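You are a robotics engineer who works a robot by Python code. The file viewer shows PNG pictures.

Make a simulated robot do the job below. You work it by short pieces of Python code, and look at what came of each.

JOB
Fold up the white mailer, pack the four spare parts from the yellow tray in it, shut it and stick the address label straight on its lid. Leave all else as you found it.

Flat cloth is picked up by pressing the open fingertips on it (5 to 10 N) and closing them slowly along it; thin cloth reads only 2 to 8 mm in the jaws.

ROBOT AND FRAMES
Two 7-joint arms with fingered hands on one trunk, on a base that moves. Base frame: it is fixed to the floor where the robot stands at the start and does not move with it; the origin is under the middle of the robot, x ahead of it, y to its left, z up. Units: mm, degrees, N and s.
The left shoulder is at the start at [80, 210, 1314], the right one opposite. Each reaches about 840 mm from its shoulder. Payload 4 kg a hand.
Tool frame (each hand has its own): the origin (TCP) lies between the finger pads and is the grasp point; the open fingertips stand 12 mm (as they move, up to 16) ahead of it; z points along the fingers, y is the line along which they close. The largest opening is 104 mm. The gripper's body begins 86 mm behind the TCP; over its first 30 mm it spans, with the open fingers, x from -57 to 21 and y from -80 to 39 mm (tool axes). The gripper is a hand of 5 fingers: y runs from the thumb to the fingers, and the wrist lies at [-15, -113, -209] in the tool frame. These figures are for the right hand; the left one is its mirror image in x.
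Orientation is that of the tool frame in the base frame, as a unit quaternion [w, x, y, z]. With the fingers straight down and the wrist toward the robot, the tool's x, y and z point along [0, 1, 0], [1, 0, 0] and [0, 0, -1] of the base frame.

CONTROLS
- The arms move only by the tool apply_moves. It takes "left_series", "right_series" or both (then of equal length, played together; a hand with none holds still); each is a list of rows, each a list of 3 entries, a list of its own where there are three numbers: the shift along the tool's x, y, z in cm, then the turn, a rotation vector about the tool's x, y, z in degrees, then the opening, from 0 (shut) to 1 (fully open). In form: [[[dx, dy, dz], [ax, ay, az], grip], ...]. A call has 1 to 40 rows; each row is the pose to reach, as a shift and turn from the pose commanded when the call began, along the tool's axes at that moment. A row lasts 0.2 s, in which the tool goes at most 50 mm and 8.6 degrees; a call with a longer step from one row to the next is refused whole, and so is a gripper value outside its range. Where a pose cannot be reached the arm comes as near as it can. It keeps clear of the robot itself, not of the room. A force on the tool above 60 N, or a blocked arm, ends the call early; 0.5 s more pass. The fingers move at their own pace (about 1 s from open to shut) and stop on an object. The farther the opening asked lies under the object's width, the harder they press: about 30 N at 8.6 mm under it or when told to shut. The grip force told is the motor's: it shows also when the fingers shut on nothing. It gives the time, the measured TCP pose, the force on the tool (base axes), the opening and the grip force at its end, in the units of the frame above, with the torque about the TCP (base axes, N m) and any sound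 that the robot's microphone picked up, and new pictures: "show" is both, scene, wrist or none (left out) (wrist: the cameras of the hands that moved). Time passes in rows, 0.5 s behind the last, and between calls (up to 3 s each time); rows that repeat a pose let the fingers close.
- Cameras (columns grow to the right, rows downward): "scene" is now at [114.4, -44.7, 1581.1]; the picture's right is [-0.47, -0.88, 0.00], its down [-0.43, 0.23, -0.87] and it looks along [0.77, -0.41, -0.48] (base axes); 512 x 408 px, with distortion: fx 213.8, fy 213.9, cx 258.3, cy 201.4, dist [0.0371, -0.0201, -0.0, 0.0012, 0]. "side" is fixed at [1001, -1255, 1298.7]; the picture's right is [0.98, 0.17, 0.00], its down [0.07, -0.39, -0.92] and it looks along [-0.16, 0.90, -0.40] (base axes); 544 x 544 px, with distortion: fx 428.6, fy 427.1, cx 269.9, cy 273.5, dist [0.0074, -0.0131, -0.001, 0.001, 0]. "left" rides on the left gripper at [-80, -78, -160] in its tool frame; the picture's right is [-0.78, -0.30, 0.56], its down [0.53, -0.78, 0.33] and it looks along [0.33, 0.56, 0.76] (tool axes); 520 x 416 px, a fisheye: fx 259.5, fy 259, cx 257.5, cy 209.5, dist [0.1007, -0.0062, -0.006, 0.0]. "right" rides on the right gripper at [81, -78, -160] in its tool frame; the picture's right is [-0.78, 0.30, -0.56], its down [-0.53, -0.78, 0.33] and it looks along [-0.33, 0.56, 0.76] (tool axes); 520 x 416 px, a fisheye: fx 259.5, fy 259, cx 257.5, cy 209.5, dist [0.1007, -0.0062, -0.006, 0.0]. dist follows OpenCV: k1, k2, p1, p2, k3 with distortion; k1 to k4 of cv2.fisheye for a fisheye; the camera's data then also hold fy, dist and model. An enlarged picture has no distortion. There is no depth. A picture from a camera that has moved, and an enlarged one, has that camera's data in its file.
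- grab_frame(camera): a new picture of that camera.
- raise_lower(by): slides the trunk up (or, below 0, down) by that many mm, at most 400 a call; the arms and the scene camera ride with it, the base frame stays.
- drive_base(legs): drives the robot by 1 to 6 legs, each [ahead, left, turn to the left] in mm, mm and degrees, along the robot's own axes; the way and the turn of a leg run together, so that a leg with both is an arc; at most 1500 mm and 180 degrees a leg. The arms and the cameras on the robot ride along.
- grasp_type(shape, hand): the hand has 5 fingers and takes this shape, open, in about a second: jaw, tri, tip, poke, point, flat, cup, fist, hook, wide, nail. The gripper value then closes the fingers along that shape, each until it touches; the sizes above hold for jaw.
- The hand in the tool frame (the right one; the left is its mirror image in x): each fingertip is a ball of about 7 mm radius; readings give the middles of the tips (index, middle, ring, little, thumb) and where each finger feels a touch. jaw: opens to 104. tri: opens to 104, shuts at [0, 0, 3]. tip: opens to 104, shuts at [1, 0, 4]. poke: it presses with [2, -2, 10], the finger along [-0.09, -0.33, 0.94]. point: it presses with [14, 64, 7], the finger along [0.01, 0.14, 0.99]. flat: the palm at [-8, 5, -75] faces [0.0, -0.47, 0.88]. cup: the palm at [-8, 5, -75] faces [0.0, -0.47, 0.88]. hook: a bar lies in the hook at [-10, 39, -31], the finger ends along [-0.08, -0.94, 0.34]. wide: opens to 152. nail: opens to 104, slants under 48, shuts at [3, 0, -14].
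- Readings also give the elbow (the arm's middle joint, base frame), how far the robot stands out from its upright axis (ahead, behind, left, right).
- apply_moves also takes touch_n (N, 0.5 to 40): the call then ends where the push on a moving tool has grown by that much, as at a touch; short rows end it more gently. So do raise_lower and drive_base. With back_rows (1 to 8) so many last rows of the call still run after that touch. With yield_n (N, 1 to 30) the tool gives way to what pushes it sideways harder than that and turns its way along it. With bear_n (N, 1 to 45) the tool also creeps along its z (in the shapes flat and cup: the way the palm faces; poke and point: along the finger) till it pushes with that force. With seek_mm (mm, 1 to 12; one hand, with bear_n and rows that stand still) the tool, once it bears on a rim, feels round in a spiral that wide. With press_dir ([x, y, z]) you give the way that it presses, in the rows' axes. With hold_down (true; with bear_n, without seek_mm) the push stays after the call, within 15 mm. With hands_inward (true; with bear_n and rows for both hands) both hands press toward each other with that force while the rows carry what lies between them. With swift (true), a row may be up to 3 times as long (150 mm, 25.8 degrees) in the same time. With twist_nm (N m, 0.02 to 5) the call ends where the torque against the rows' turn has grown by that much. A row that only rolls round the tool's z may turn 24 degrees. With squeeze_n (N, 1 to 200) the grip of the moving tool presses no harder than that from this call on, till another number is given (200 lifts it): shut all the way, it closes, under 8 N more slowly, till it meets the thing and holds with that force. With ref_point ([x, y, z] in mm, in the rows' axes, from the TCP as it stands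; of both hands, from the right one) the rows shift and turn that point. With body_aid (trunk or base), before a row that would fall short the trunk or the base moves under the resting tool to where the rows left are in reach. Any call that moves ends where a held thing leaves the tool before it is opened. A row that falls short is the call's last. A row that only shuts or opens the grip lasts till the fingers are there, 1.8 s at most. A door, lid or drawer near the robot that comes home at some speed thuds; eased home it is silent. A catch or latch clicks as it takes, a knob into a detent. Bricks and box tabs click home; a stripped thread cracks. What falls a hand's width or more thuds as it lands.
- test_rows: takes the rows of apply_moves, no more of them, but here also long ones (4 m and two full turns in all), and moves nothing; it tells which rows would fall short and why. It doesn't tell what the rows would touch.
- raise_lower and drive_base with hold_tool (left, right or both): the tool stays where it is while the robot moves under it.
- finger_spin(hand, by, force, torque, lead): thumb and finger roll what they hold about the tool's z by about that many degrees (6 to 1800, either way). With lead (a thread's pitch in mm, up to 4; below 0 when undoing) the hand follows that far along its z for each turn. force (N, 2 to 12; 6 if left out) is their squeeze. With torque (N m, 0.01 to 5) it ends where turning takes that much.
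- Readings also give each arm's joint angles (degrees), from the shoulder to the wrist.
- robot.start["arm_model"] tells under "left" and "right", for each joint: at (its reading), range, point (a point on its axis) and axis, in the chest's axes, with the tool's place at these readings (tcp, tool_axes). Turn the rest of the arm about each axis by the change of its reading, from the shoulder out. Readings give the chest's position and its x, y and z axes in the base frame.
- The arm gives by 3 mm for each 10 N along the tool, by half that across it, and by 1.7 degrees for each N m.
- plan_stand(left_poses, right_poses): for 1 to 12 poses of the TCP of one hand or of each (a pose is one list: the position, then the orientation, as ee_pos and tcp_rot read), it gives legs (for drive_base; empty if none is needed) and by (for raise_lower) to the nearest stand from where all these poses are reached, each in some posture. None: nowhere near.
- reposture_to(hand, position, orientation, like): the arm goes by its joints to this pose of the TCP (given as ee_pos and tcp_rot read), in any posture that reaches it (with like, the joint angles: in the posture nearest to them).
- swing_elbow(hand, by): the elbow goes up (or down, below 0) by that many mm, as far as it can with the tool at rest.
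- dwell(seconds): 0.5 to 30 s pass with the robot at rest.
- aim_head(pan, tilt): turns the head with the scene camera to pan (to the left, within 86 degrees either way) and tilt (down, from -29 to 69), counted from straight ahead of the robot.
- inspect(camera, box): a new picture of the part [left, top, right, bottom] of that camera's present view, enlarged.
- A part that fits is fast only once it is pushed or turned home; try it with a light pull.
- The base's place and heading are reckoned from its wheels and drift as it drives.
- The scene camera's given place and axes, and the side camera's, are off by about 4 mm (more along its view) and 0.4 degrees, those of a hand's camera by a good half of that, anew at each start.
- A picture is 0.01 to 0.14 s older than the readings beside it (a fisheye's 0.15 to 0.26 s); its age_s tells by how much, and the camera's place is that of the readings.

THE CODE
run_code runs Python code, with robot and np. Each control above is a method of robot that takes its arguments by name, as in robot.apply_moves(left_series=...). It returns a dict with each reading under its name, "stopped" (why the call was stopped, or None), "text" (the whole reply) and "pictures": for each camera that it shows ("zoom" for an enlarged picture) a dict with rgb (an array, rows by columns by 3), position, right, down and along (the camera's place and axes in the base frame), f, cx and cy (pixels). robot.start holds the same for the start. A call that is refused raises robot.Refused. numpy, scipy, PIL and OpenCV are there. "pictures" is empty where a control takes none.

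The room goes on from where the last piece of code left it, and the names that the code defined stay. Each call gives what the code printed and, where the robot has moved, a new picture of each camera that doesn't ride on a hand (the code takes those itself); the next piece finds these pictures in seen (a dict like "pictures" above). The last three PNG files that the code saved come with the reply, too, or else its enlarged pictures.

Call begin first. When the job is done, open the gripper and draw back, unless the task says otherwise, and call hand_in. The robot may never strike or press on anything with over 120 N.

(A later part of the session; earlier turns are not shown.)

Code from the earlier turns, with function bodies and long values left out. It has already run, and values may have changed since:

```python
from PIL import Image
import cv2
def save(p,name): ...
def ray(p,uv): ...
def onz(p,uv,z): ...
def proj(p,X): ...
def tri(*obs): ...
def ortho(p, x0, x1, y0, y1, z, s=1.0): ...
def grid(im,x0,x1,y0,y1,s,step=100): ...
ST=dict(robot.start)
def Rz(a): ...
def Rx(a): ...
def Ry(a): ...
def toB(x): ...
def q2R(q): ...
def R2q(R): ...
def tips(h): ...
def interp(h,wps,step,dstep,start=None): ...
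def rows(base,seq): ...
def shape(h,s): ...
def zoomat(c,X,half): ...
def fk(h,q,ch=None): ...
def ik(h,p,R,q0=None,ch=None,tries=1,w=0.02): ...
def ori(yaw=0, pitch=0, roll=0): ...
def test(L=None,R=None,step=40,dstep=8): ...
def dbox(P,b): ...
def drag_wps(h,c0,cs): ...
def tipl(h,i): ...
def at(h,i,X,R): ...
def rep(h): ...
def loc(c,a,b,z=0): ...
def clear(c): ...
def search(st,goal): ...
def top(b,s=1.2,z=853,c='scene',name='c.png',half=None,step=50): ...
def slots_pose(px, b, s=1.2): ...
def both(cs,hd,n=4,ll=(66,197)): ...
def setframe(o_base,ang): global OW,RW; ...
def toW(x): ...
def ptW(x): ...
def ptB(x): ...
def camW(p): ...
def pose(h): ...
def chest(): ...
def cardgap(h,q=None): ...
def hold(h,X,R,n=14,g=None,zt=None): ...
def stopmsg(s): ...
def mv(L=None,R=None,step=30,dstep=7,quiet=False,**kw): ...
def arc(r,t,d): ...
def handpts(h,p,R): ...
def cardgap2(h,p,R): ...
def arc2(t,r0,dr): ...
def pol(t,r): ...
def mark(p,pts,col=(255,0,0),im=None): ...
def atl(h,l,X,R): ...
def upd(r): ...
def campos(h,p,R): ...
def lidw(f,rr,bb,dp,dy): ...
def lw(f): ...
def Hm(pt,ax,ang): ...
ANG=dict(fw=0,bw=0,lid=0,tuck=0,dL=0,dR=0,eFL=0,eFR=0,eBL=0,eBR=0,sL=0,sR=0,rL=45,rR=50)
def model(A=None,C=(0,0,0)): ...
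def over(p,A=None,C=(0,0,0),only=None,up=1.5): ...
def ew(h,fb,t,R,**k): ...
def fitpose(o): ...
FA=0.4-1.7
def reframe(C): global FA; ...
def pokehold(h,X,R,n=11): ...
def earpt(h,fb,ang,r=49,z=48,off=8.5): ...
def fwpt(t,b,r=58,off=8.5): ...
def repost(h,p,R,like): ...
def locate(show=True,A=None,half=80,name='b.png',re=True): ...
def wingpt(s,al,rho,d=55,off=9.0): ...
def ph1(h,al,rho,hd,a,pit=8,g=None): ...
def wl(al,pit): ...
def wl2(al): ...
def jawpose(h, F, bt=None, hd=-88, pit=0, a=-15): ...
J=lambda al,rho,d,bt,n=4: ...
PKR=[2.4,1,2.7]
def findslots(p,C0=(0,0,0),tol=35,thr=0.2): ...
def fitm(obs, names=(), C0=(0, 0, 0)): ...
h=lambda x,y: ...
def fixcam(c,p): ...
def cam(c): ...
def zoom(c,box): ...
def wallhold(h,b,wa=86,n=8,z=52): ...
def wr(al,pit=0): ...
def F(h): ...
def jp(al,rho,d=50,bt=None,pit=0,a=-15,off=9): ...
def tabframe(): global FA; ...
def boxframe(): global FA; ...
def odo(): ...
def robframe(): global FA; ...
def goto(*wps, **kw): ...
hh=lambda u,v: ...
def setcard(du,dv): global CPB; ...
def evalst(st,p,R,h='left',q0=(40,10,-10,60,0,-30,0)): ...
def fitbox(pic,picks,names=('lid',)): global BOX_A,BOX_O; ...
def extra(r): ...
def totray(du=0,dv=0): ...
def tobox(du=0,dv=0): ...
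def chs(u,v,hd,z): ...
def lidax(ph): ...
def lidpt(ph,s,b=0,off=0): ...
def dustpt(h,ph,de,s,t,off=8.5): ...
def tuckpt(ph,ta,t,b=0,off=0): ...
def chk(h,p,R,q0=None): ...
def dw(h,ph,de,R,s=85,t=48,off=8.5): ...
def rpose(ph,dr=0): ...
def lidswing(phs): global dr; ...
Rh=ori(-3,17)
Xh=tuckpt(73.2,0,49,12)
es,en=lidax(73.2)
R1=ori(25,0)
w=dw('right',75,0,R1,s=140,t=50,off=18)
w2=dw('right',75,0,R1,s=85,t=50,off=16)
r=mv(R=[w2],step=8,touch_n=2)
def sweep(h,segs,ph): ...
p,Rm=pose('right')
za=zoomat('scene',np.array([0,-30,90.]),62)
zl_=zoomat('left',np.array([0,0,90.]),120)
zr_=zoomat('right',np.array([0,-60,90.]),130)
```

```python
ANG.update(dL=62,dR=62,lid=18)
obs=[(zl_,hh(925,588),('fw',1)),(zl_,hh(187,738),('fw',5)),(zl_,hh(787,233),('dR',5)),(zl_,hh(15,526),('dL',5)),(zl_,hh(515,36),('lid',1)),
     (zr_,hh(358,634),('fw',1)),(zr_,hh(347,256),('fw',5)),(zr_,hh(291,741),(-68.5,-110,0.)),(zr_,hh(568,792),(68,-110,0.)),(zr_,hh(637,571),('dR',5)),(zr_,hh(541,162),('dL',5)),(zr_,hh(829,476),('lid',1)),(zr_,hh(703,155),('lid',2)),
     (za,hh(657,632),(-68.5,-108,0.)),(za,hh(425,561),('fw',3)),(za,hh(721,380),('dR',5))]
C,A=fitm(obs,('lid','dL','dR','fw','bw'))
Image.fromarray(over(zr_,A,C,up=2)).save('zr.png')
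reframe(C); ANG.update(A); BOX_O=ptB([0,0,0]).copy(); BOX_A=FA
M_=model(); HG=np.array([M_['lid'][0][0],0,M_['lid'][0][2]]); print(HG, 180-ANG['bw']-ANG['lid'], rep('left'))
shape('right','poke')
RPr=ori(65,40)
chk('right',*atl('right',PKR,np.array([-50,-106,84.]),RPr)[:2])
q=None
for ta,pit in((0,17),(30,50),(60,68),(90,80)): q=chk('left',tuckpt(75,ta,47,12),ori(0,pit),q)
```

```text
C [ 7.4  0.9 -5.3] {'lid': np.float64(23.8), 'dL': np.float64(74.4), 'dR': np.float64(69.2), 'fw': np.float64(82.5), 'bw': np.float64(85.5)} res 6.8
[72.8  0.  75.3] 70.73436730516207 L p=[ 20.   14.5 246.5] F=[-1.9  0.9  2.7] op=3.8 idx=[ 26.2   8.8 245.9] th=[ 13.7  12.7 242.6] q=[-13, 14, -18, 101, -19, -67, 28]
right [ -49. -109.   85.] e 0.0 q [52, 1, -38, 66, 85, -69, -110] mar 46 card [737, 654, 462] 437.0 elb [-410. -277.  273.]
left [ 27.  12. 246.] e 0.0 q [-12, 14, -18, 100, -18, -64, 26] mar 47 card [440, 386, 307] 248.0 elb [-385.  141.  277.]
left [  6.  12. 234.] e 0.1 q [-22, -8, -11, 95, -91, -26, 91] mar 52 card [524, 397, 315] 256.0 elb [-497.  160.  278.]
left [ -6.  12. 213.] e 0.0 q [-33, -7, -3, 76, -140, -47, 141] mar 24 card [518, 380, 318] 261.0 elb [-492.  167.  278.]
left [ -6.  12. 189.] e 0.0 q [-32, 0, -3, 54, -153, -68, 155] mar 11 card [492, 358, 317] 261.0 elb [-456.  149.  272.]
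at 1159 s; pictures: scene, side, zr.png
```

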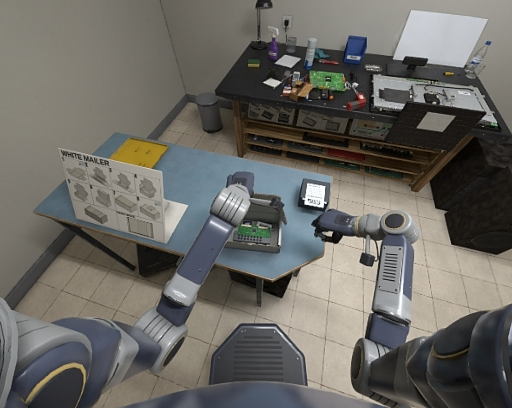

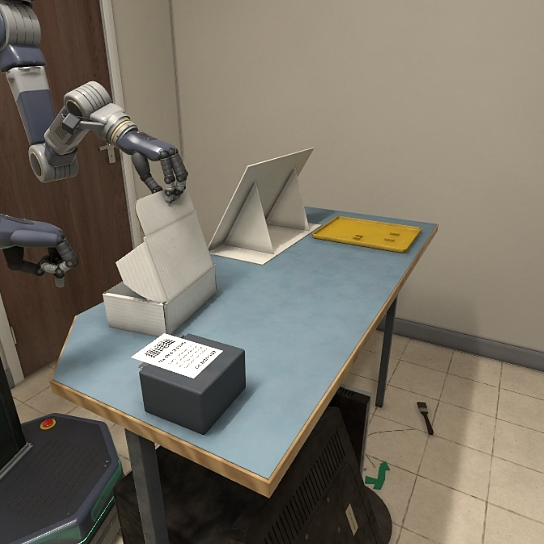

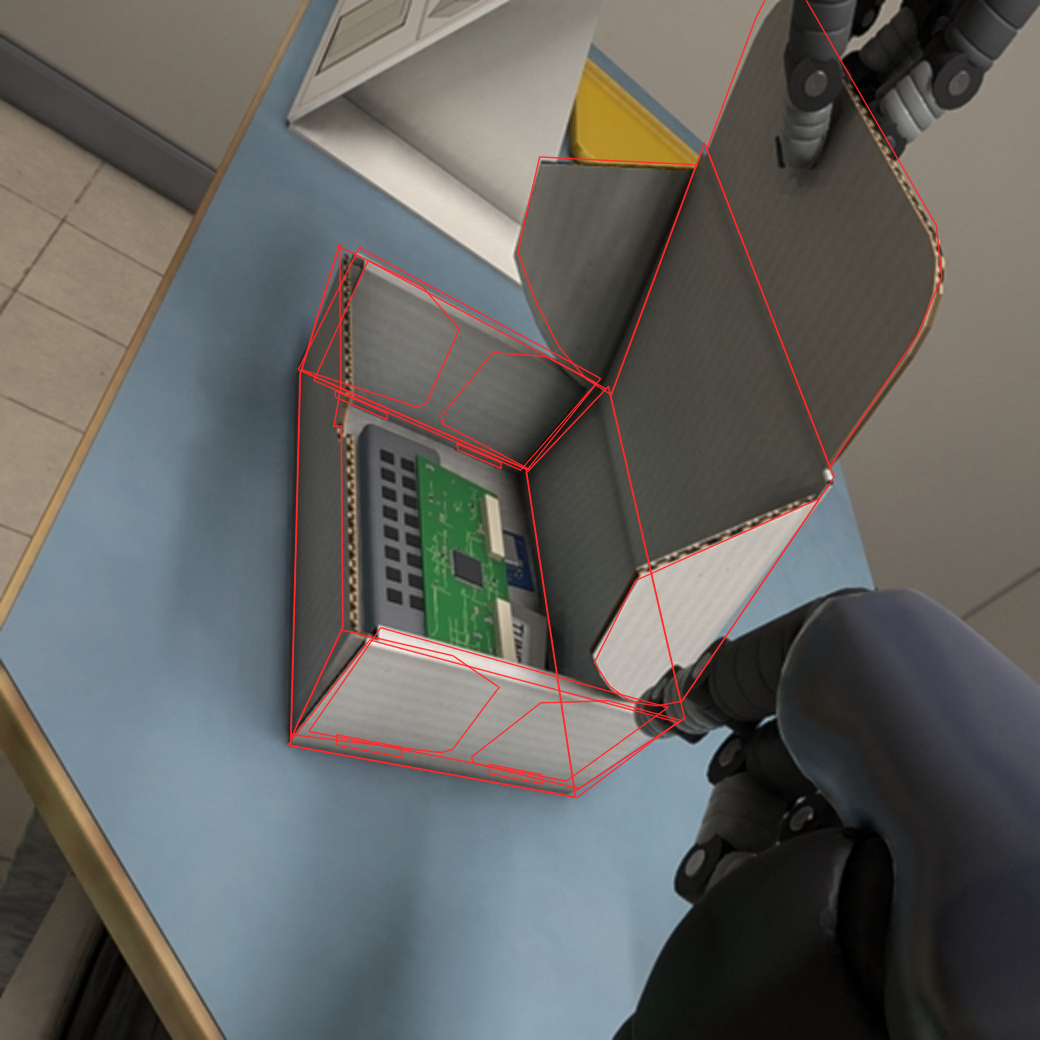

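```python
reframe((-C[0]*np.cos(np.radians(C[2]))-C[1]*np.sin(np.radians(C[2])),C[0]*np.sin(np.radians(C[2]))-C[1]*np.cos(np.radians(C[2])),-C[2]))
ANG.update(fw=86,bw=87.5)
for sel in (slice(0,5),slice(5,13)): fitm(obs[sel],('lid','dL','dR'))
C,A=fitm(obs,('lid','dL','dR'))
reframe(C); ANG.update(A); BOX_O=ptB([0,0,0]).copy(); BOX_A=FA
M_=model(); HG=np.array([M_['lid'][0][0],0,M_['lid'][0][2]]); print(HG, 180-ANG['bw']-ANG['lid'], rep('left'))
r=upd(robot.raise_lower(by=-70,hold_tool='both')); print(r['stopped'],rep('left'))
mv(R=[atl('right',PKR,np.array([-60,-125,115.]),RPr),atl('right',PKR,np.array([-50,-105.5,98.]),RPr)],step=15,quiet=True)
r=mv(R=[atl('right',PKR,np.array([-50,-105.5,76.]),RPr)],step=2.5,touch_n=2.5)
save(zoomat('left',np.array([-50,-104,80.]),40),'zl.png'); save(zoomat('right',np.array([-50,-104,80.]),50),'zr.png')
```

```text
C [ 1.1  1.9 -5. ] {'lid': np.float64(17.9), 'dL': np.float64(77.2), 'dR': np.float64(69.0)} res 1.0
C [ 8.5  0.8 -5.8] {'lid': np.float64(20.9), 'dL': np.float64(81.0), 'dR': np.float64(70.0)} res 6.4
C [ 4.1  0.8 -5.3] {'lid': np.float64(19.1), 'dL': np.float64(78.7), 'dR': np.float64(69.8)} res 8.5
[70.2  0.  75.4] 73.40142233739425 L p=[ 23.3  14.7 246.4] F=[-0.9 -0.2  1.6] op=4.2 idx=[ 29.5   8.9 245.8] th=[ 17.   12.9 242.5] q=[-13, 14, -18, 101, -19, -67, 28]
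None L p=[ 23.1  15.3 245.4] F=[ 0.1 -1.   1.9] op=4.0 idx=[ 29.3   9.9 244.1] th=[ 16.9  13.4 241.5] q=[-14, 22, -18, 107, -16, -80, 25]
  ex {'lT': 'IMRLT', 'rT': 'I'}
  STOP stopped in row 9 (right hand): the force on the tool changed by as much as was asked of 9
R p=[ -48.6 -108.1   84.5] F=[-0.8 -0.4  1.4] op=0.0 idx=[ -49.8 -105.3   82.2] th=[ -67.3 -131.1  114.4] q=[57, -4, -39, 83, 77, -75, -98] err=7.1/0.3
at 1166 s; pictures: scene, side, zl.png, zr.png
```

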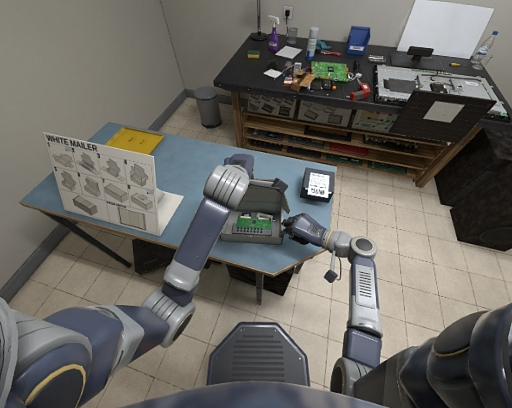

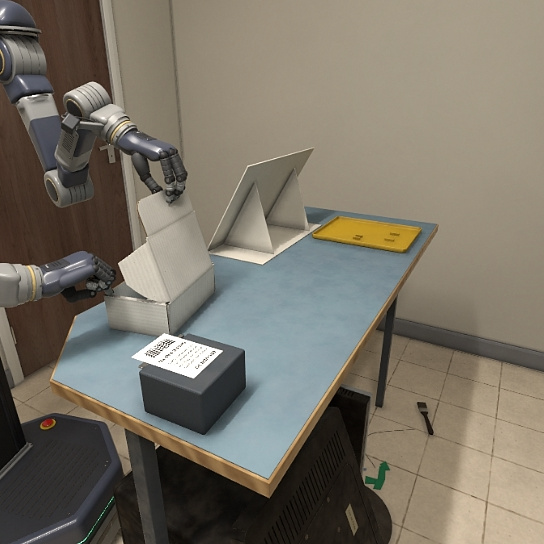

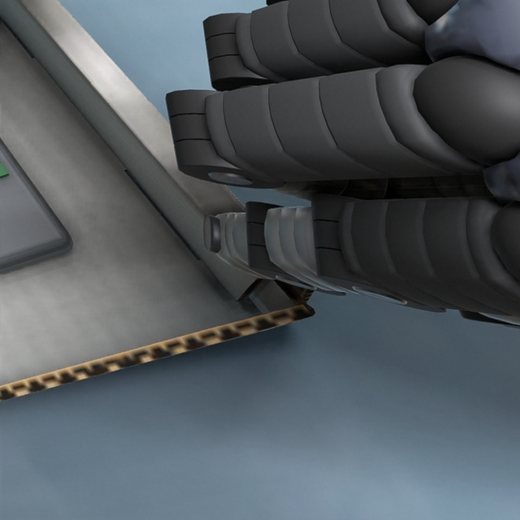

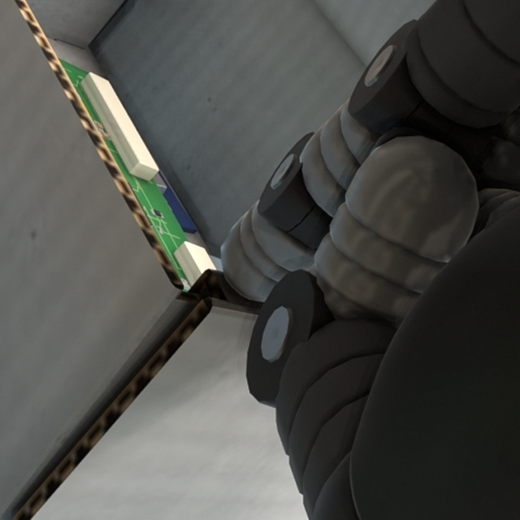

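```python
mv(R=[(None,None,None,6)],bear_n=8,press_dir=list(RPr.T@np.array([0,0,-1.])),hold_down=True)
HG=np.array([67.2,0,75.4])
p,Rm=pose('left'); T=tips('left'); Bc=(T[0]+T[4])/2; Bc[1]=p[1]; LB=Rm.T@(Bc-p); print(LB, np.hypot(*(Bc-HG)[[0,2]]))
TT=np.hypot(*(Bc-HG)[[0,2]])-130; hd0=np.degrees(np.arctan2(Rm[1,1],Rm[0,1])); print(TT,hd0)
def tw(ph,ta,pit,dr=0):
    R_=ori(0,pit); X_=tuckpt(ph,ta,TT,Bc[1]); u=(X_-HG)*[1,0,1]; X_=X_+u/np.linalg.norm(u)*dr
    return (X_-R_@LB,R_,None)
for w in [tw(75.3,0,28,-0.5),tw(76,10,40,-1.5),tw(76,20,50,-2),tw(76,32,58,-1.5)]:
    r=mv(L=[w],step=4,dstep=3,quiet=True); print(rep('left'),ST['right_contact_force'])
    if r['stopped'] or F('left')>16: break
save(zoomat('side',np.array([10,0,140.]),90),'zs.png')
```

```text
ex {'lT': 'IMRLT', 'rT': 'I'}
R p=[ -48.8 -109.9   83.1] F=[0.  0.2 8.7] op=0.0 idx=[ -49.9 -107.1   80.8] th=[ -67.5 -133.2  112.9] q=[57, -4, -39, 82, 77, -75, -98] err=2.4/0.3
[ 0.  -0.6  2.6] 175.0786449589999
45.07864495899989 2.364894637212585
L p=[ 21.8  14.4 246.6] F=[-0.1 -1.6  3.2] op=3.0 idx=[ 28.8   9.3 245.6] th=[ 16.7  13.9 241.6] q=[-12, 11, -20, 110, -24, -62, 26] [0.6, 0.7, 8.3]
L p=[ 15.9  13.5 244.8] F=[-2.1 -2.   4.2] op=3.6 idx=[ 22.1   8.  247.1] th=[ 13.2  12.4 239.5] q=[-12, 1, -20, 110, -38, -42, 37] [0.3, -0.4, 7.2]
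L p=[  9.1  15.3 240. ] F=[-3.  -4.2  6.9] op=3.9 idx=[ 14.7   9.8 243.4] th=[  6.2  14.2 234.9] q=[-12, -7, -20, 107, -65, -28, 61] [1.4, 0.6, 7.3]
L p=[  1.   13.9 233.9] F=[-4.1 -4.3  7.6] op=4.0 idx=[  6.1   8.3 238. ] th=[ -1.2  12.8 228.4] q=[-12, -10, -20, 102, -101, -25, 95] [1.4, 0.5, 8.1]
at 1173 s; pictures: scene, side, zs.png
```

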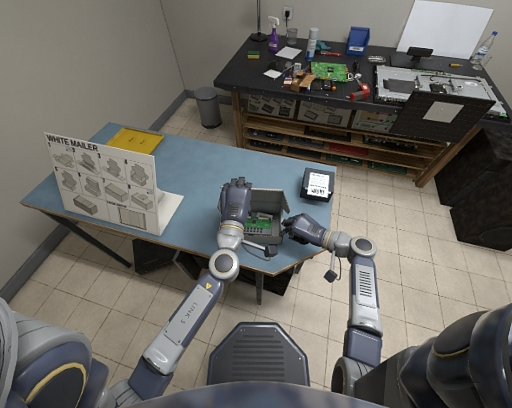

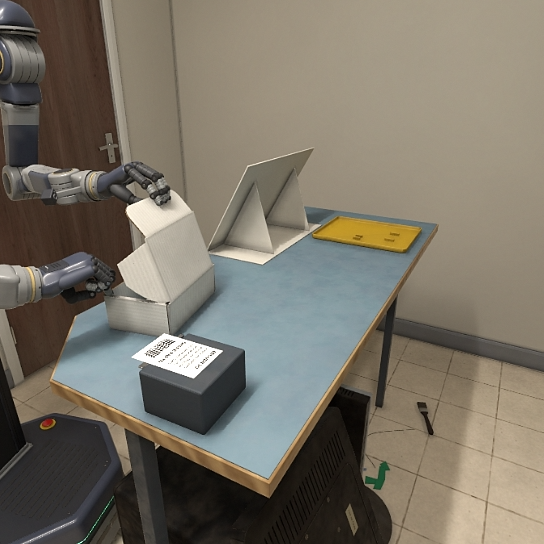

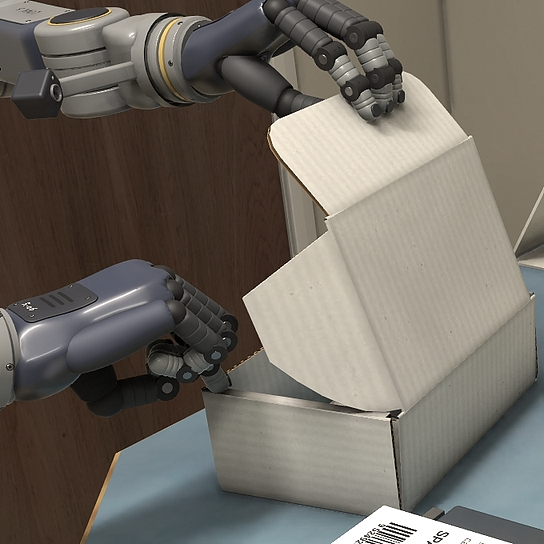

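```python
Bc[1]-=2
for w in [tw(76,45,66,-1),tw(76,60,73,0),tw(76,75,80,0),tw(76,90,86,0)]:
    r=mv(L=[w],step=5,dstep=3,quiet=True); print(rep('left'),ST['right_contact_force'])
    if r['stopped'] or F('left')>16: break
save(zoomat('side',np.array([10,0,140.]),90),'zs.png')
save(zoomat('right',np.array([0,0,150.]),170),'zr.png')
```

```text
L p=[ -3.7  13.6 225. ] F=[-3.5 -5.3  6.6] op=4.1 idx=[  0.9   8.2 229.8] th=[ -5.1  12.5 219.3] q=[-19, -11, -14, 95, -127, -33, 122] [1.6, 1.8, 7.9]
L p=[ -8.7  13.9 215.2] F=[-1.9 -4.4  5.4] op=4.3 idx=[ -4.8   8.4 220.5] th=[ -9.4  12.8 209.4] q=[-24, -11, -10, 88, -142, -43, 138] [1.6, 1.2, 7.1]
L p=[-12.6  13.  202.7] F=[-0.9 -2.4  4.6] op=4.3 idx=[ -9.4   7.5 208.4] th=[-12.3  13.1 195.5] q=[-26, -8, -8, 77, -150, -55, 147] [1.0, 0.3, 8.9]
L p=[-11.4  13.7 192.1] F=[-2.7 -2.9  4.6] op=3.6 idx=[ -8.6   6.8 197.2] th=[ -9.6  13.9 184.4] q=[-26, -4, -8, 68, -155, -65, 153] [0.4, 0.6, 7.7]
at 1177 s; pictures: scene, side, zs.png, zr.png
```

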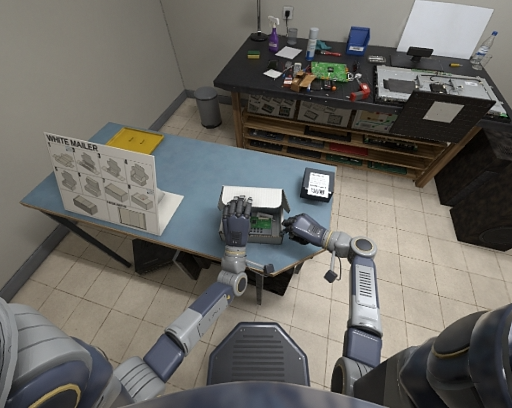

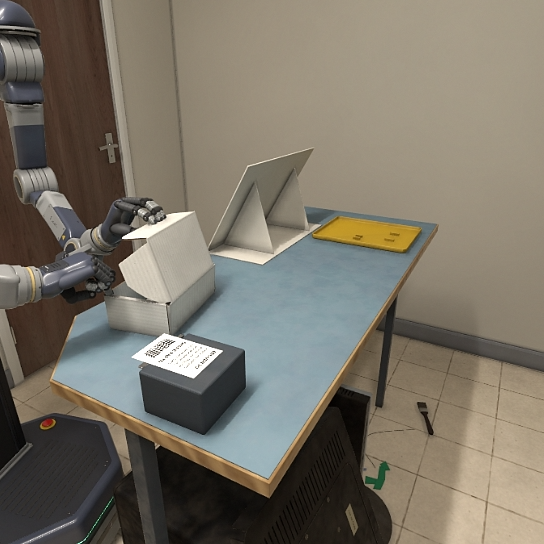

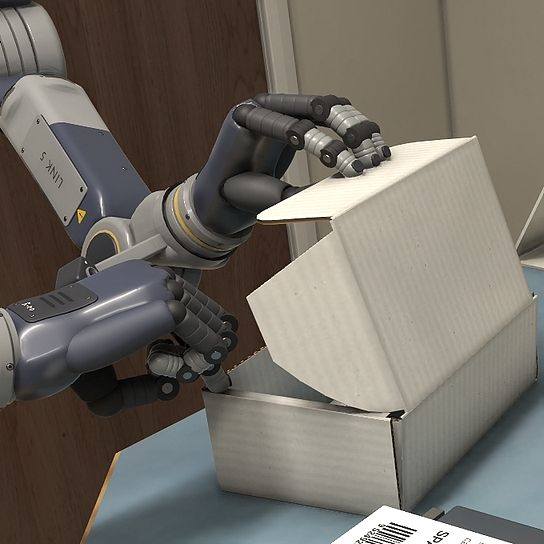

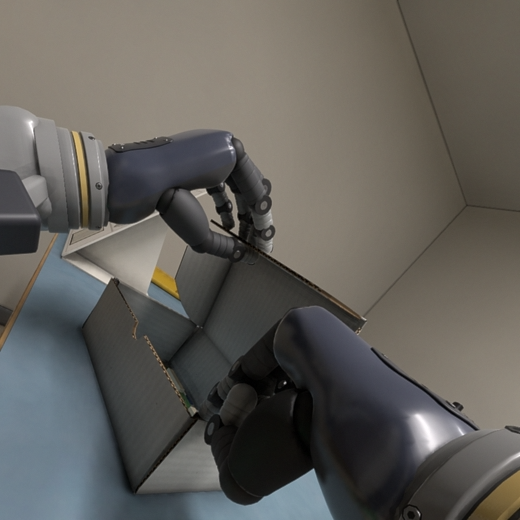

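```python
mv(L=[tw(75,75,80,0),tw(74.5,60,74,0.5)],step=5,dstep=3)
p,Rm=pose('left')
mv(L=[(p,Rm,0.4,4),(p+Rm@[0,0,-55],Rm,0.4)],step=12,quiet=True)
mv(L=[(np.array([-90,90,250.]),ori(-10,45),0.5),(np.array([-70,190,215.]),ori(-45,12),0.8)],step=25,dstep=6)
p,Rm=pose('right')
mv(R=[(p+[0,-4,15],Rm,None),(p+[-15,-50,45],Rm,None),(np.array([-60,-215,165.]),ori(58,14),None)],step=15)
shape('left','tip'); shape('right','tip')
za=zoomat('scene',np.array([0,0,100.]),66); Image.fromarray(cv2.resize(np.ascontiguousarray(za['rgb']),None,fx=2,fy=2,interpolation=cv2.INTER_CUBIC)).save('za.png')
zl_=zoomat('left',np.array([0,20,120.]),150); zr_=zoomat('right',np.array([0,-20,120.]),150)
for nm,z_ in(('zl.png',zl_),('zr.png',zr_)): Image.fromarray(cv2.resize(np.ascontiguousarray(z_['rgb']),None,fx=2,fy=2,interpolation=cv2.INTER_CUBIC)).save(nm)
```

```text
ex {'lT': 'IMRLT', 'rT': 'I'}
L p=[-12.3  15.6 210.2] F=[ 0.6 -4.3 -0.1] op=2.6 idx=[ -6.6   8.  213.8] th=[-13.2  13.9 201.8] q=[-25, -11, -9, 86, -143, -44, 140] err=4.4/0.4
  ex {'rT': 'I'}
L p=[-70.2 190.7 211.2] F=[ 0.1 -0.2 -0.5] op=81.3 idx=[-41.  152.7 217.4] th=[-103.   224.5  197.4] q=[12, 19, 16, 104, -135, 106, 120] err=3.9/0.5
R p=[ -60.3 -214.7  162.2] F=[-1.3 -0.4  0.3] op=0.0 idx=[ -61.2 -212.9  158.9] th=[ -73.5 -222.2  201.5] q=[56, 4, -33, 109, 50, -92, -62] err=2.8/0.4
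at 1193 s; pictures: scene, side, za.png, zl.png, zr.png
```

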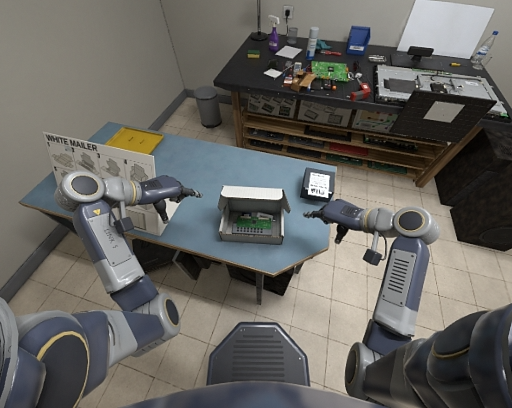

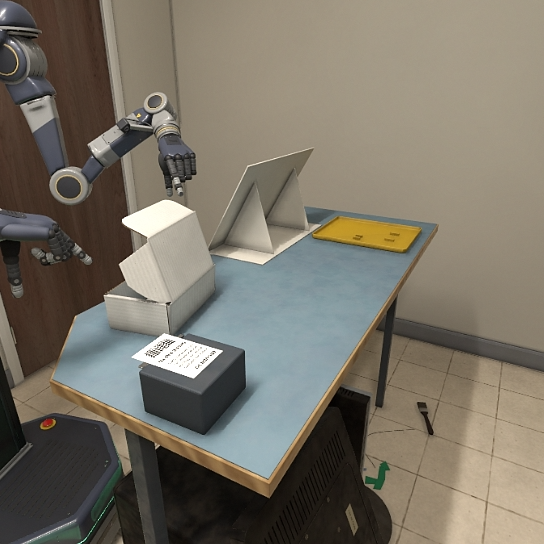

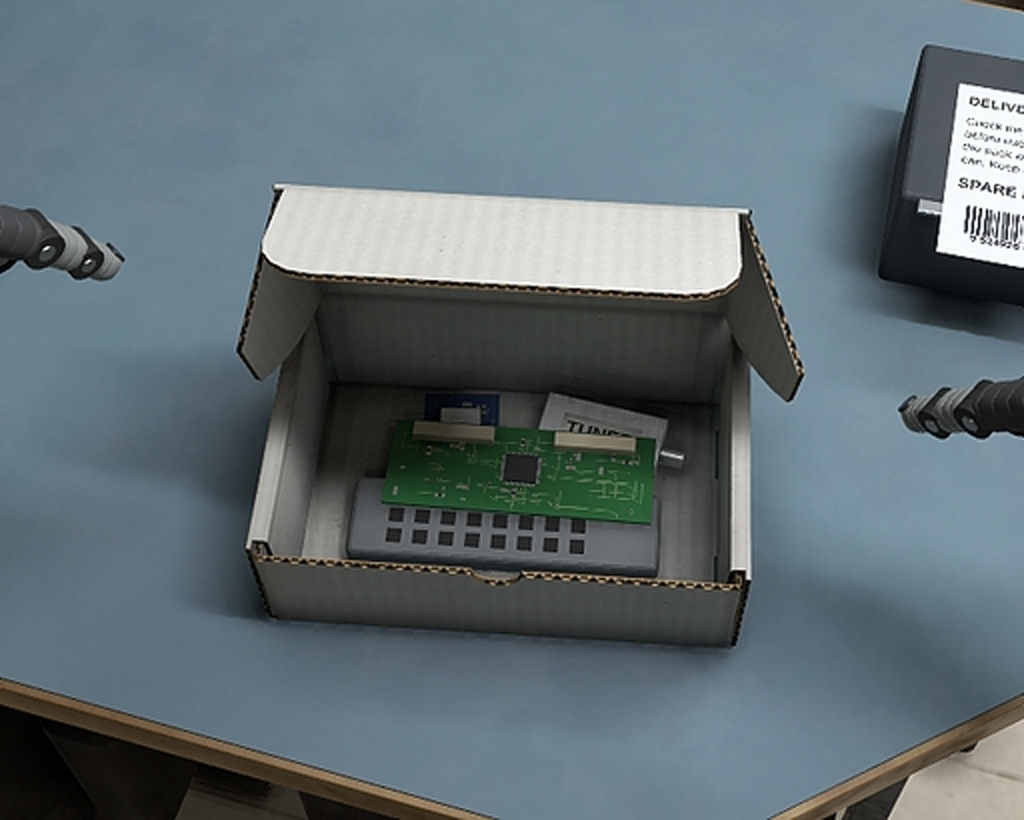

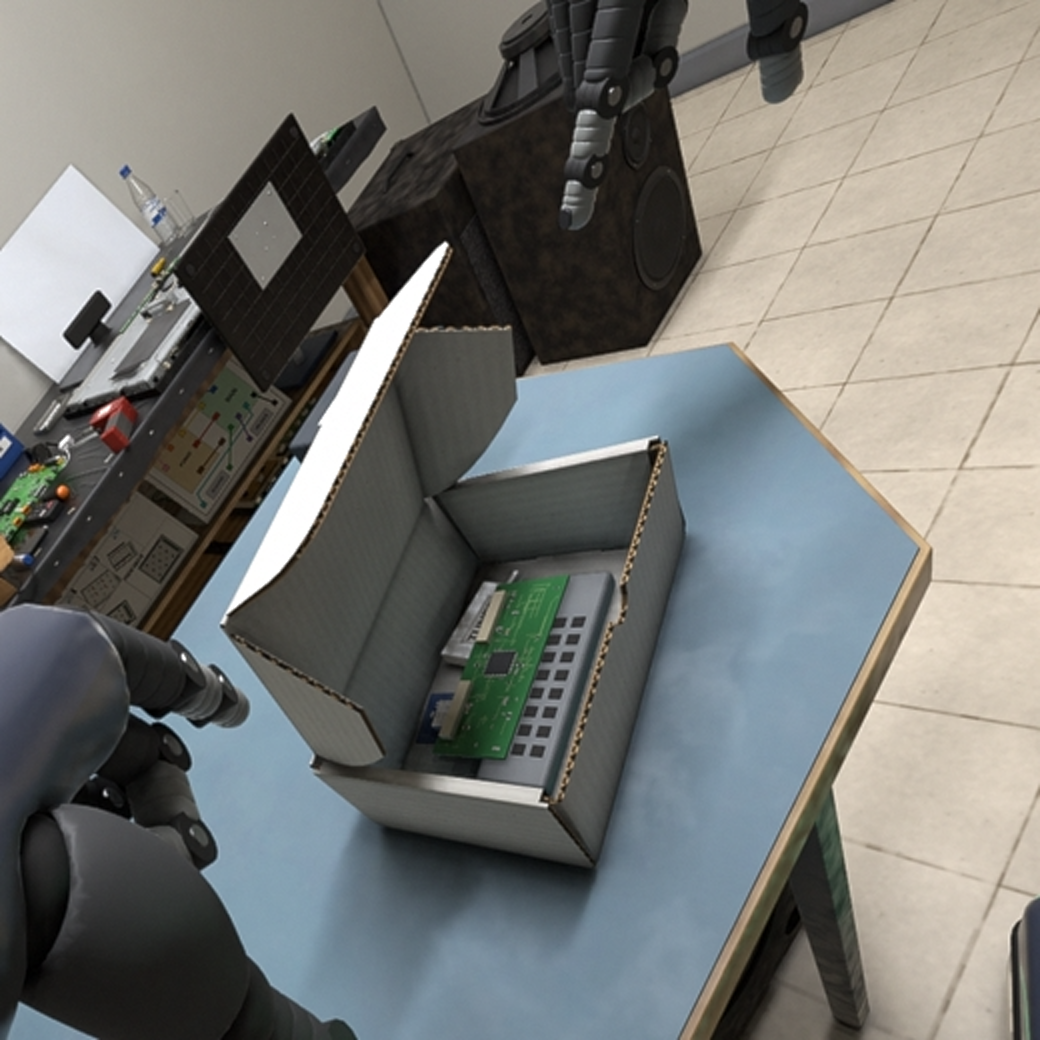

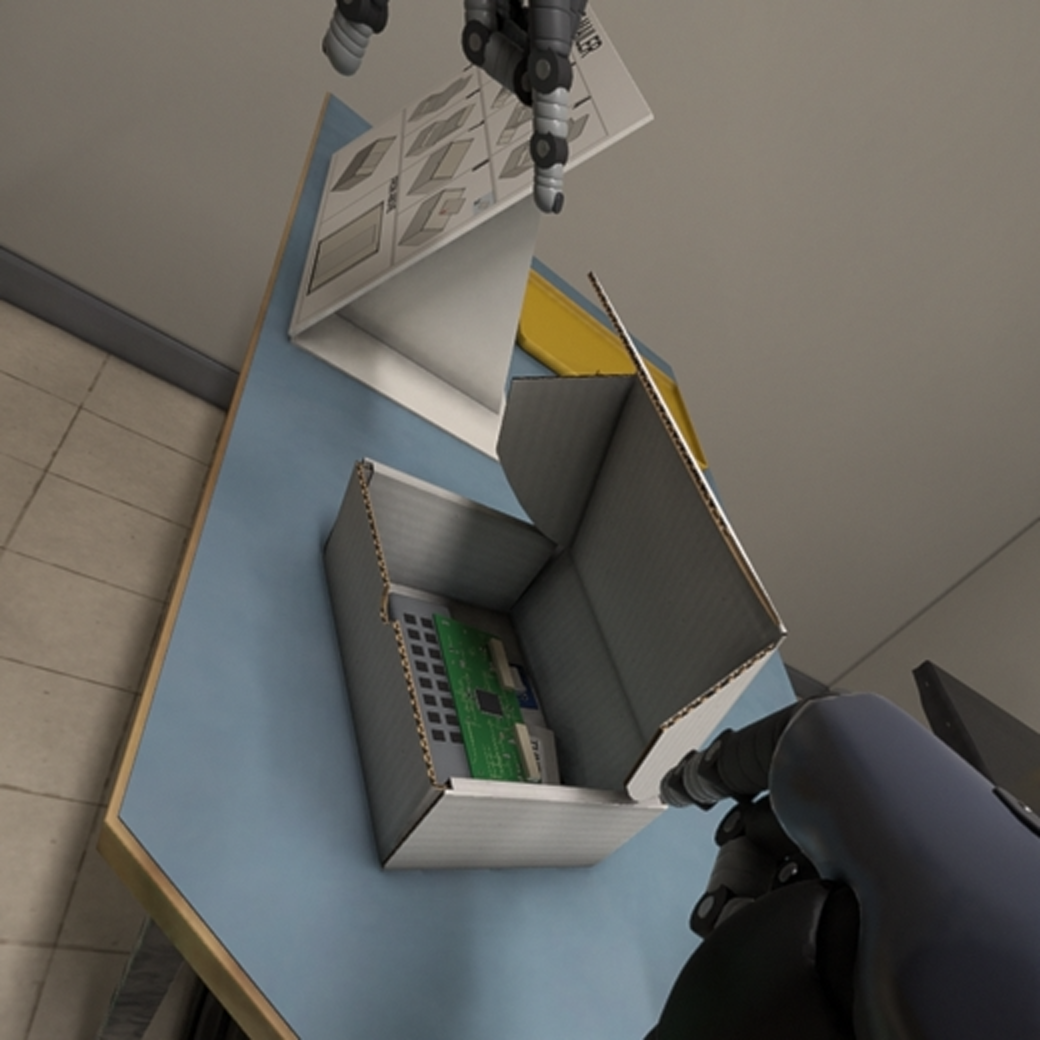

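```python
ANG.update(tuck=55)
oS=[(za,hh(237,350),('dL',5)),(za,hh(803,373),('dR',5)),(za,hh(276,186),('lid',2)),(za,hh(750,211),('lid',1)),(za,hh(735,646),(-68.5,-108,0.)),(za,hh(273,617),(-68.5,108,0.)),(za,hh(497,583),('fw',3)),(za,hh(700,293),('tuck',3))]
oL=[(zl_,hh(362,708),('dL',5)),(zl_,hh(510,327),('dR',5)),(zl_,hh(224,624),('lid',2)),(zl_,hh(593,866),(-68.5,109,0.)),(zl_,hh(556,802),('fw',5)),(zl_,hh(664,442),('fw',1)),(zl_,hh(622,605),('fw',3))]
oR=[(zr_,hh(513,378),('dL',5)),(zr_,hh(662,727),('dR',5)),(zr_,hh(783,631),('lid',1)),(zr_,hh(385,868),(-68.5,-109,0.)),(zr_,hh(434,786),('fw',1)),(zr_,hh(360,462),('fw',5)),(zr_,hh(386,612),('fw',3))]
CS,AS=fitm(oS,('lid','dL','dR','tuck')); CL,AL=fitm(oL,('lid','dL','dR')); CR,AR=fitm(oR,('lid','dL','dR'))
```

```text
C [4.3 0.9 2.7] {'lid': np.float64(18.3), 'dL': np.float64(77.0), 'dR': np.float64(66.3), 'tuck': np.float64(51.1)} res 2.1
C [1.6 0.3 2.9] {'lid': np.float64(18.2), 'dL': np.float64(78.2), 'dR': np.float64(67.3)} res 5.5
C [5.8 0.  2.3] {'lid': np.float64(20.8), 'dL': np.float64(84.3), 'dR': np.float64(66.5)} res 4.3
at 1193 s; pictures: none, as the robot has not moved
```

```python
reframe((3.8,0.6,2.7)); ANG.update(lid=18.5,dL=77,dR=66,tuck=51); BOX_O=ptB([0,0,0]).copy(); BOX_A=FA
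HG=np.array([70.2,0,75.4])
RLd=ori(-56,16); RRd=ori(56,16)
mv(L=[(None,None,1.0,2)],R=[(None,None,1.0,2)],quiet=True)
def both(ph,de,s=85,t=42,off=8.5,**kw):
    return mv(L=[dw('left',ph,de,RLd,s,t,off)],R=[dw('right',ph,de,RRd,s,t,off)],**kw)
for ph,de in((74,60),(74,93),(48,93)): chk('left',dw('left',ph,de,RLd,85,42)[0],RLd)
both(74,62,off=22,step=15)
both(74,70,step=5,quiet=True)
both(74,82,step=3)
both(74,93,step=3)
za=zoomat('scene',np.array([0,0,100.]),66); Image.fromarray(over(za,{'dL':93,'dR':93},only=['d','lid','fw'],up=2)).save('zb.png')
save(zoomat('left',np.array([20,60,100.]),110),'zl.png'); save(zoomat('right',np.array([20,-60,100.]),110),'zr.png')
```

```text
left [-17. 173. 134.] e 0.0 q [10, 20, 15, 84, -132, 94, 103] mar 21 card [383, 176, 128] 82.0 elb [-348.  178.  217.]
left [-27. 151. 131.] e 0.0 q [8, 17, 14, 87, -132, 92, 106] mar 23 card [398, 184, 148] 104.0 elb [-366.  171.  212.]
left [-51. 151.  96.] e 0.0 q [8, 11, 14, 87, -130, 88, 100] mar 27 card [422, 188, 154] 109.0 elb [-395.  166.  207.]
L p=[-13.  183.3 133.7] F=[ 0.4  0.1 -1. ] op=97.5 idx=[ 20.1 136.2 147.8] th=[-44.3 230.3 115.6] q=[12, 22, 14, 82, -133, 94, 102] err=2.1/0.5
R p=[  -9.4 -184.1  136.6] F=[-0.3  0.1  1.3] op=98.5 idx=[  22.3 -136.8  149.2] th=[ -41.5 -231.4  118.1] q=[48, 13, -37, 95, 54, -78, -61] err=1.5/0.2
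  ex {'lT': 'I', 'rT': 'I'}
L p=[-23.7 158.6 131.1] F=[ 0.3  0.8 -0.5] op=97.7 idx=[  7.9 111.5 146. ] th=[-54.5 205.7 112.4] q=[10, 17, 14, 87, -131, 92, 104] err=1.3/0.5
R p=[ -24.1 -159.5  133.3] F=[ 0.5 -0.6 -0.4] op=92.1 idx=[   7.4 -113.   146.1] th=[ -56.3 -206.8  114.8] q=[47, 9, -38, 98, 51, -77, -60] err=0.4/0.1
  ex {'lT': 'I', 'rT': 'I'}
L p=[-27.4 152.  129.9] F=[ 0.2  0.5 -0.1] op=95.3 idx=[  1.9 106.8 142.1] th=[-58.4 199.1 111.4] q=[9, 16, 13, 88, -131, 92, 106] err=2.1/0.3
R p=[ -26.8 -149.8  131.6] F=[-1.   0.4  0.7] op=95.3 idx=[   0.6 -105.9  142.4] th=[ -59.  -197.1  112.8] q=[46, 8, -38, 99, 50, -76, -59] err=1.7/0.3
at 1204 s; pictures: scene, side, zb.png, zl.png, zr.png
```

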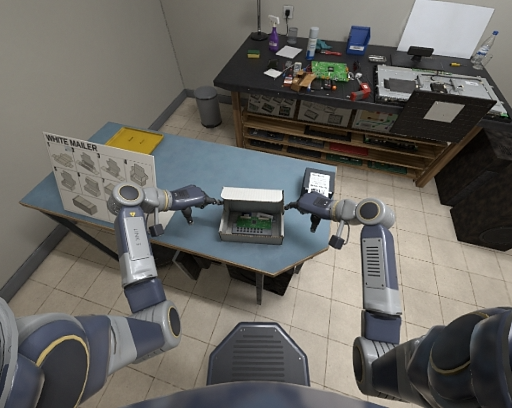

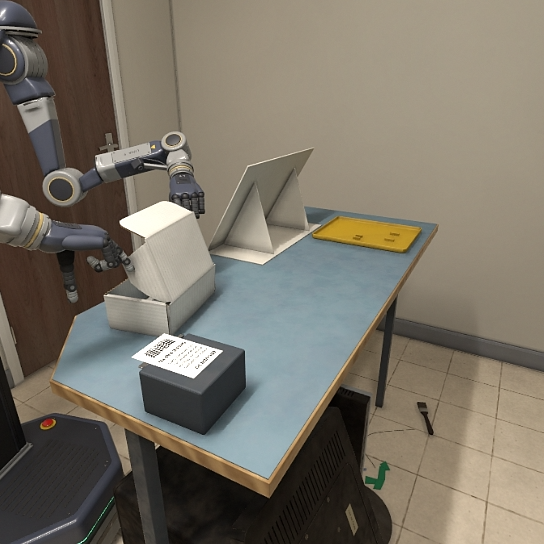

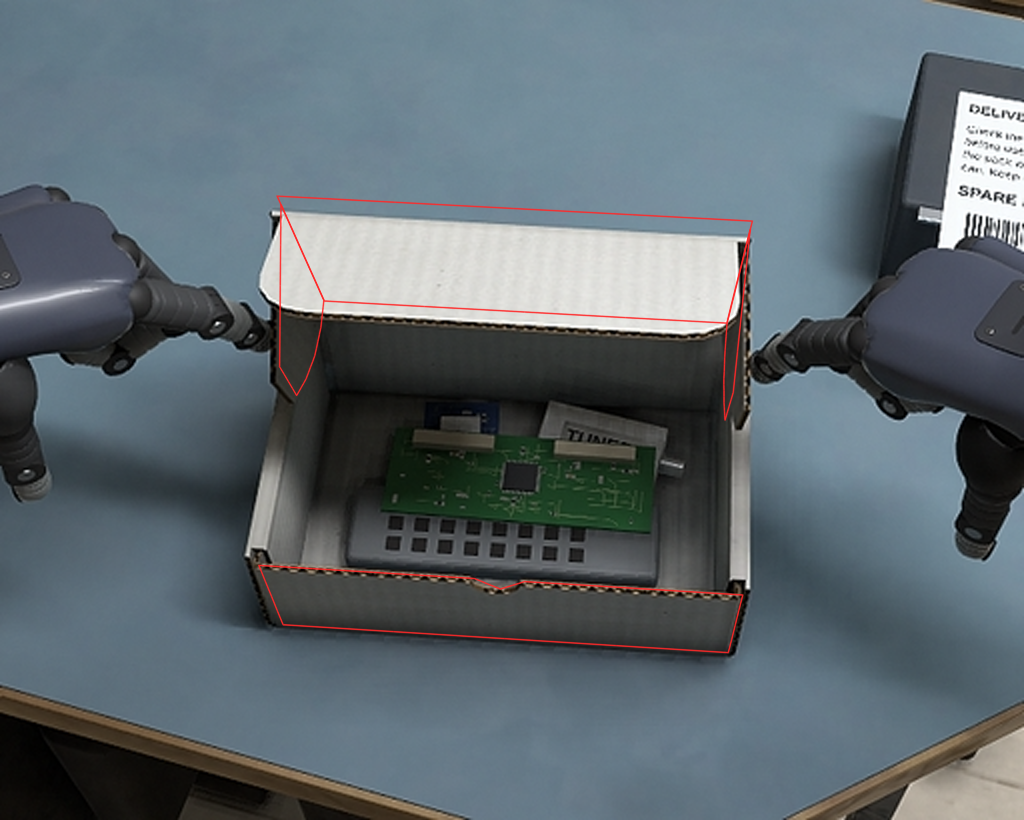

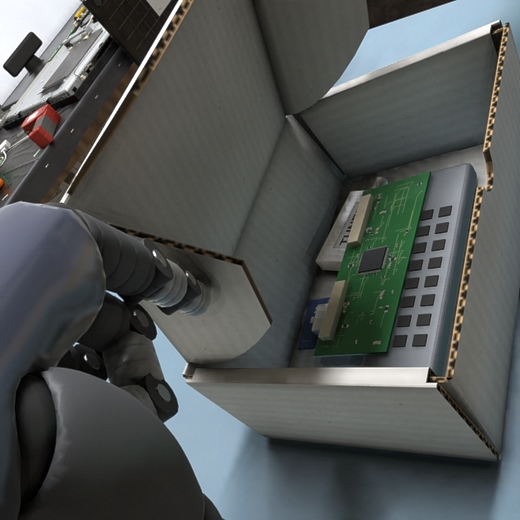

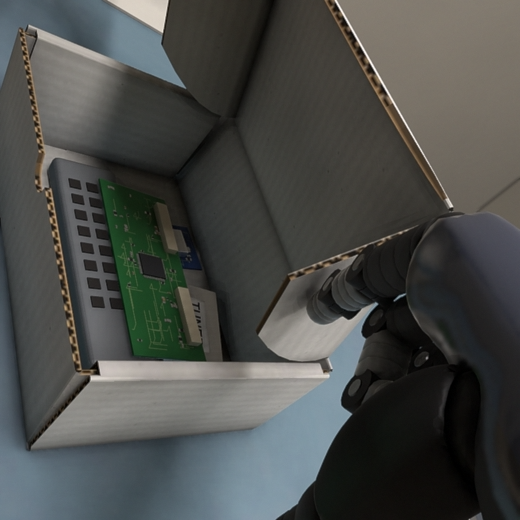

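```python
both(74,96,step=3,quiet=True)
for ph in (68,62,56):
    r=both(ph,96,step=4)
    if r['stopped'] or F('left')>5 or F('right')>5: break
za=zoomat('scene',np.array([0,0,100.]),66); Image.fromarray(over(za,{'dL':93,'dR':93,'lid':92.5-52},only=['d','lid','fw','tuck'],up=2)).save('zb.png')
save(zoomat('left',np.array([20,60,100.]),110),'zl.png'); save(zoomat('right',np.array([20,-60,100.]),110),'zr.png')
```

```text
ex {'lT': 'I', 'rT': 'I'}
L p=[-32.5 149.3 123.3] F=[ 0.5  0.9 -0.4] op=95.0 idx=[ -2.5 102.9 137.9] th=[-63.4 196.3 104.7] q=[9, 15, 13, 88, -131, 91, 104] err=2.2/0.3
R p=[ -28.2 -143.7  129.5] F=[-1.2 -1.4  0. ] op=91.5 idx=[  -0.9 -103.1  137.7] th=[ -59.2 -189.8  110.9] q=[45, 7, -38, 99, 49, -75, -58] err=1.3/0.2
  ex {'lT': 'I', 'rT': 'I'}
L p=[-37.7 149.4 115.7] F=[ 1.2  1.  -0.2] op=103.0 idx=[ -5.3 102.5 128.6] th=[-68.9 196.4  97.2] q=[9, 14, 13, 88, -131, 90, 103] err=1.4/0.2
R p=[ -33.7 -142.   123.3] F=[-0.2 -0.9 -0.2] op=91.7 idx=[  -6.5 -100.6  133.9] th=[ -64.6 -188.   104.5] q=[46, 5, -38, 99, 48, -74, -60] err=1.5/0.4
  ex {'lT': 'I', 'rT': 'I'}
L p=[-46.6 148.7 108.7] F=[-0.4  0.1 -0.3] op=100.8 idx=[-17.2 102.3 120.8] th=[-77.5 195.9  90.5] q=[9, 12, 13, 89, -131, 90, 103] err=1.5/0.4
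R p=[ -40.5 -143.4  109.3] F=[ 0.  -0.6 -0.2] op=91.7 idx=[ -14.3 -102.3  119.7] th=[ -71.2 -189.6   90.3] q=[46, 3, -37, 98, 49, -74, -64] err=2.3/0.4
at 1213 s; pictures: scene, side, zb.png, zl.png, zr.png
```

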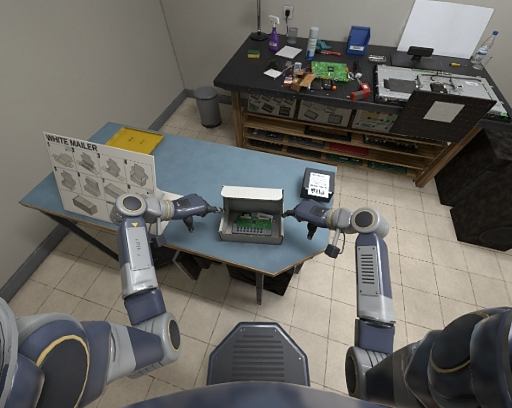

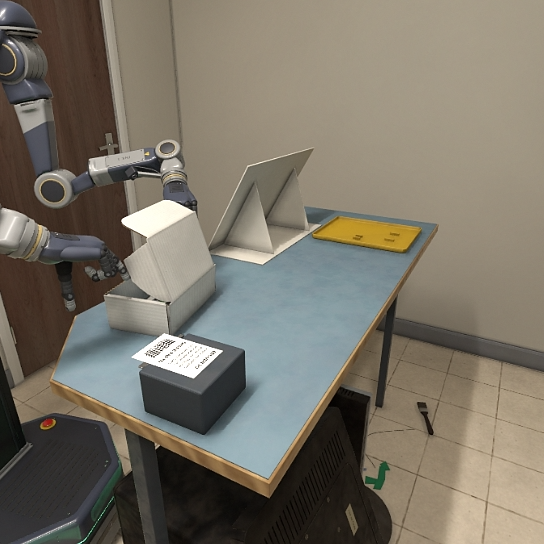

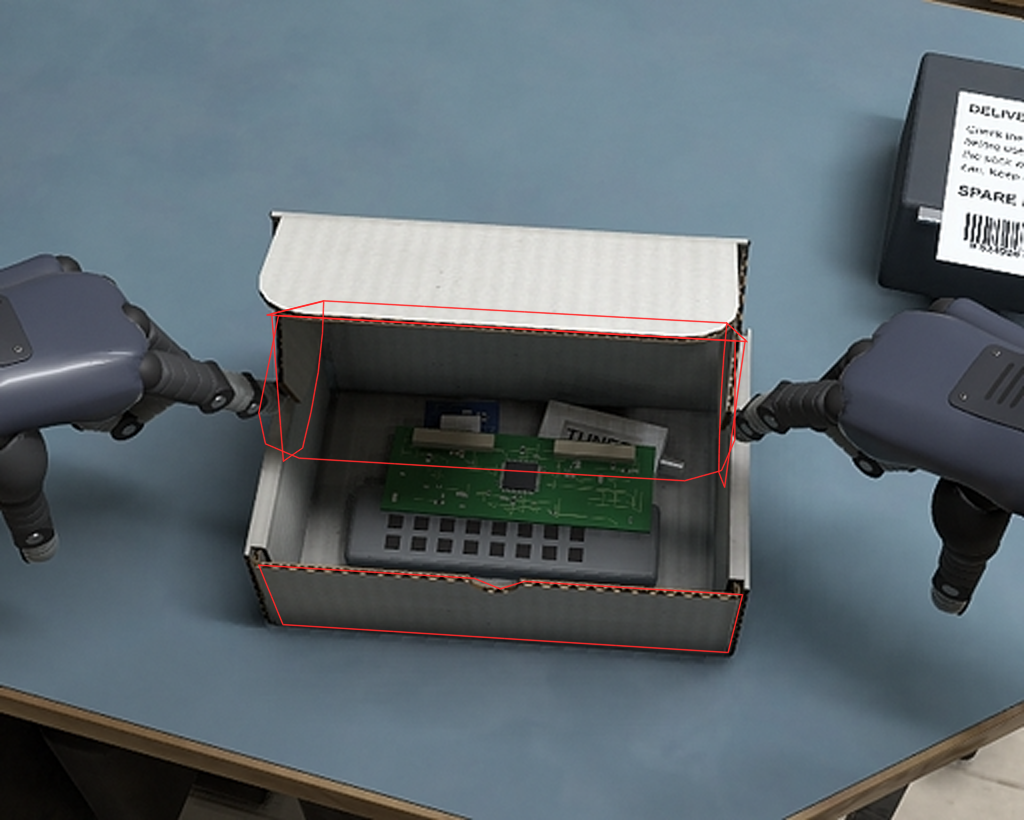

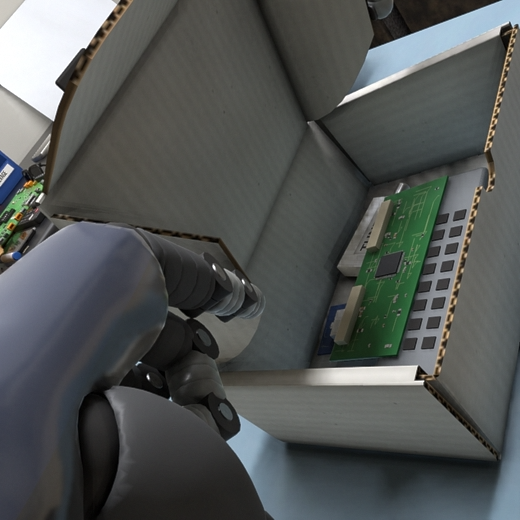

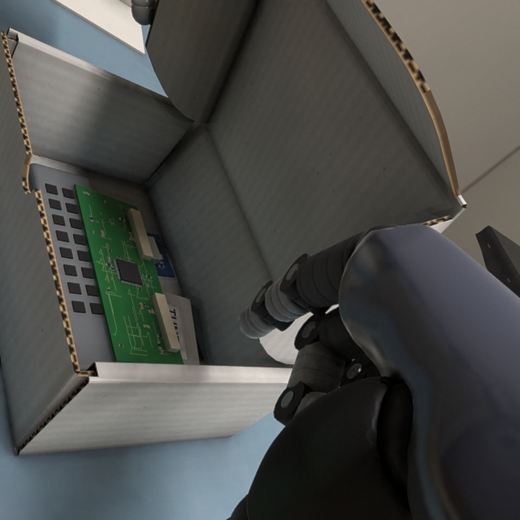

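```python
pl,_=pose('left'); pr,_=pose('right')
mv(L=[(pl+[0,35,5],RLd,None)],R=[(pr+[0,-35,5],RRd,None)],step=5,quiet=True)
za=zoomat('scene',np.array([0,0,100.]),56); Image.fromarray(cv2.resize(np.ascontiguousarray(za['rgb']),None,fx=2,fy=2,interpolation=cv2.INTER_CUBIC)).save('za.png')
save(zoomat('left',np.array([45,-100,80.]),30),'zl.png'); save(zoomat('right',np.array([45,100,80.]),30),'zr.png')
```

```text
at 1218 s; pictures: scene, side, za.png, zl.png, zr.png
```

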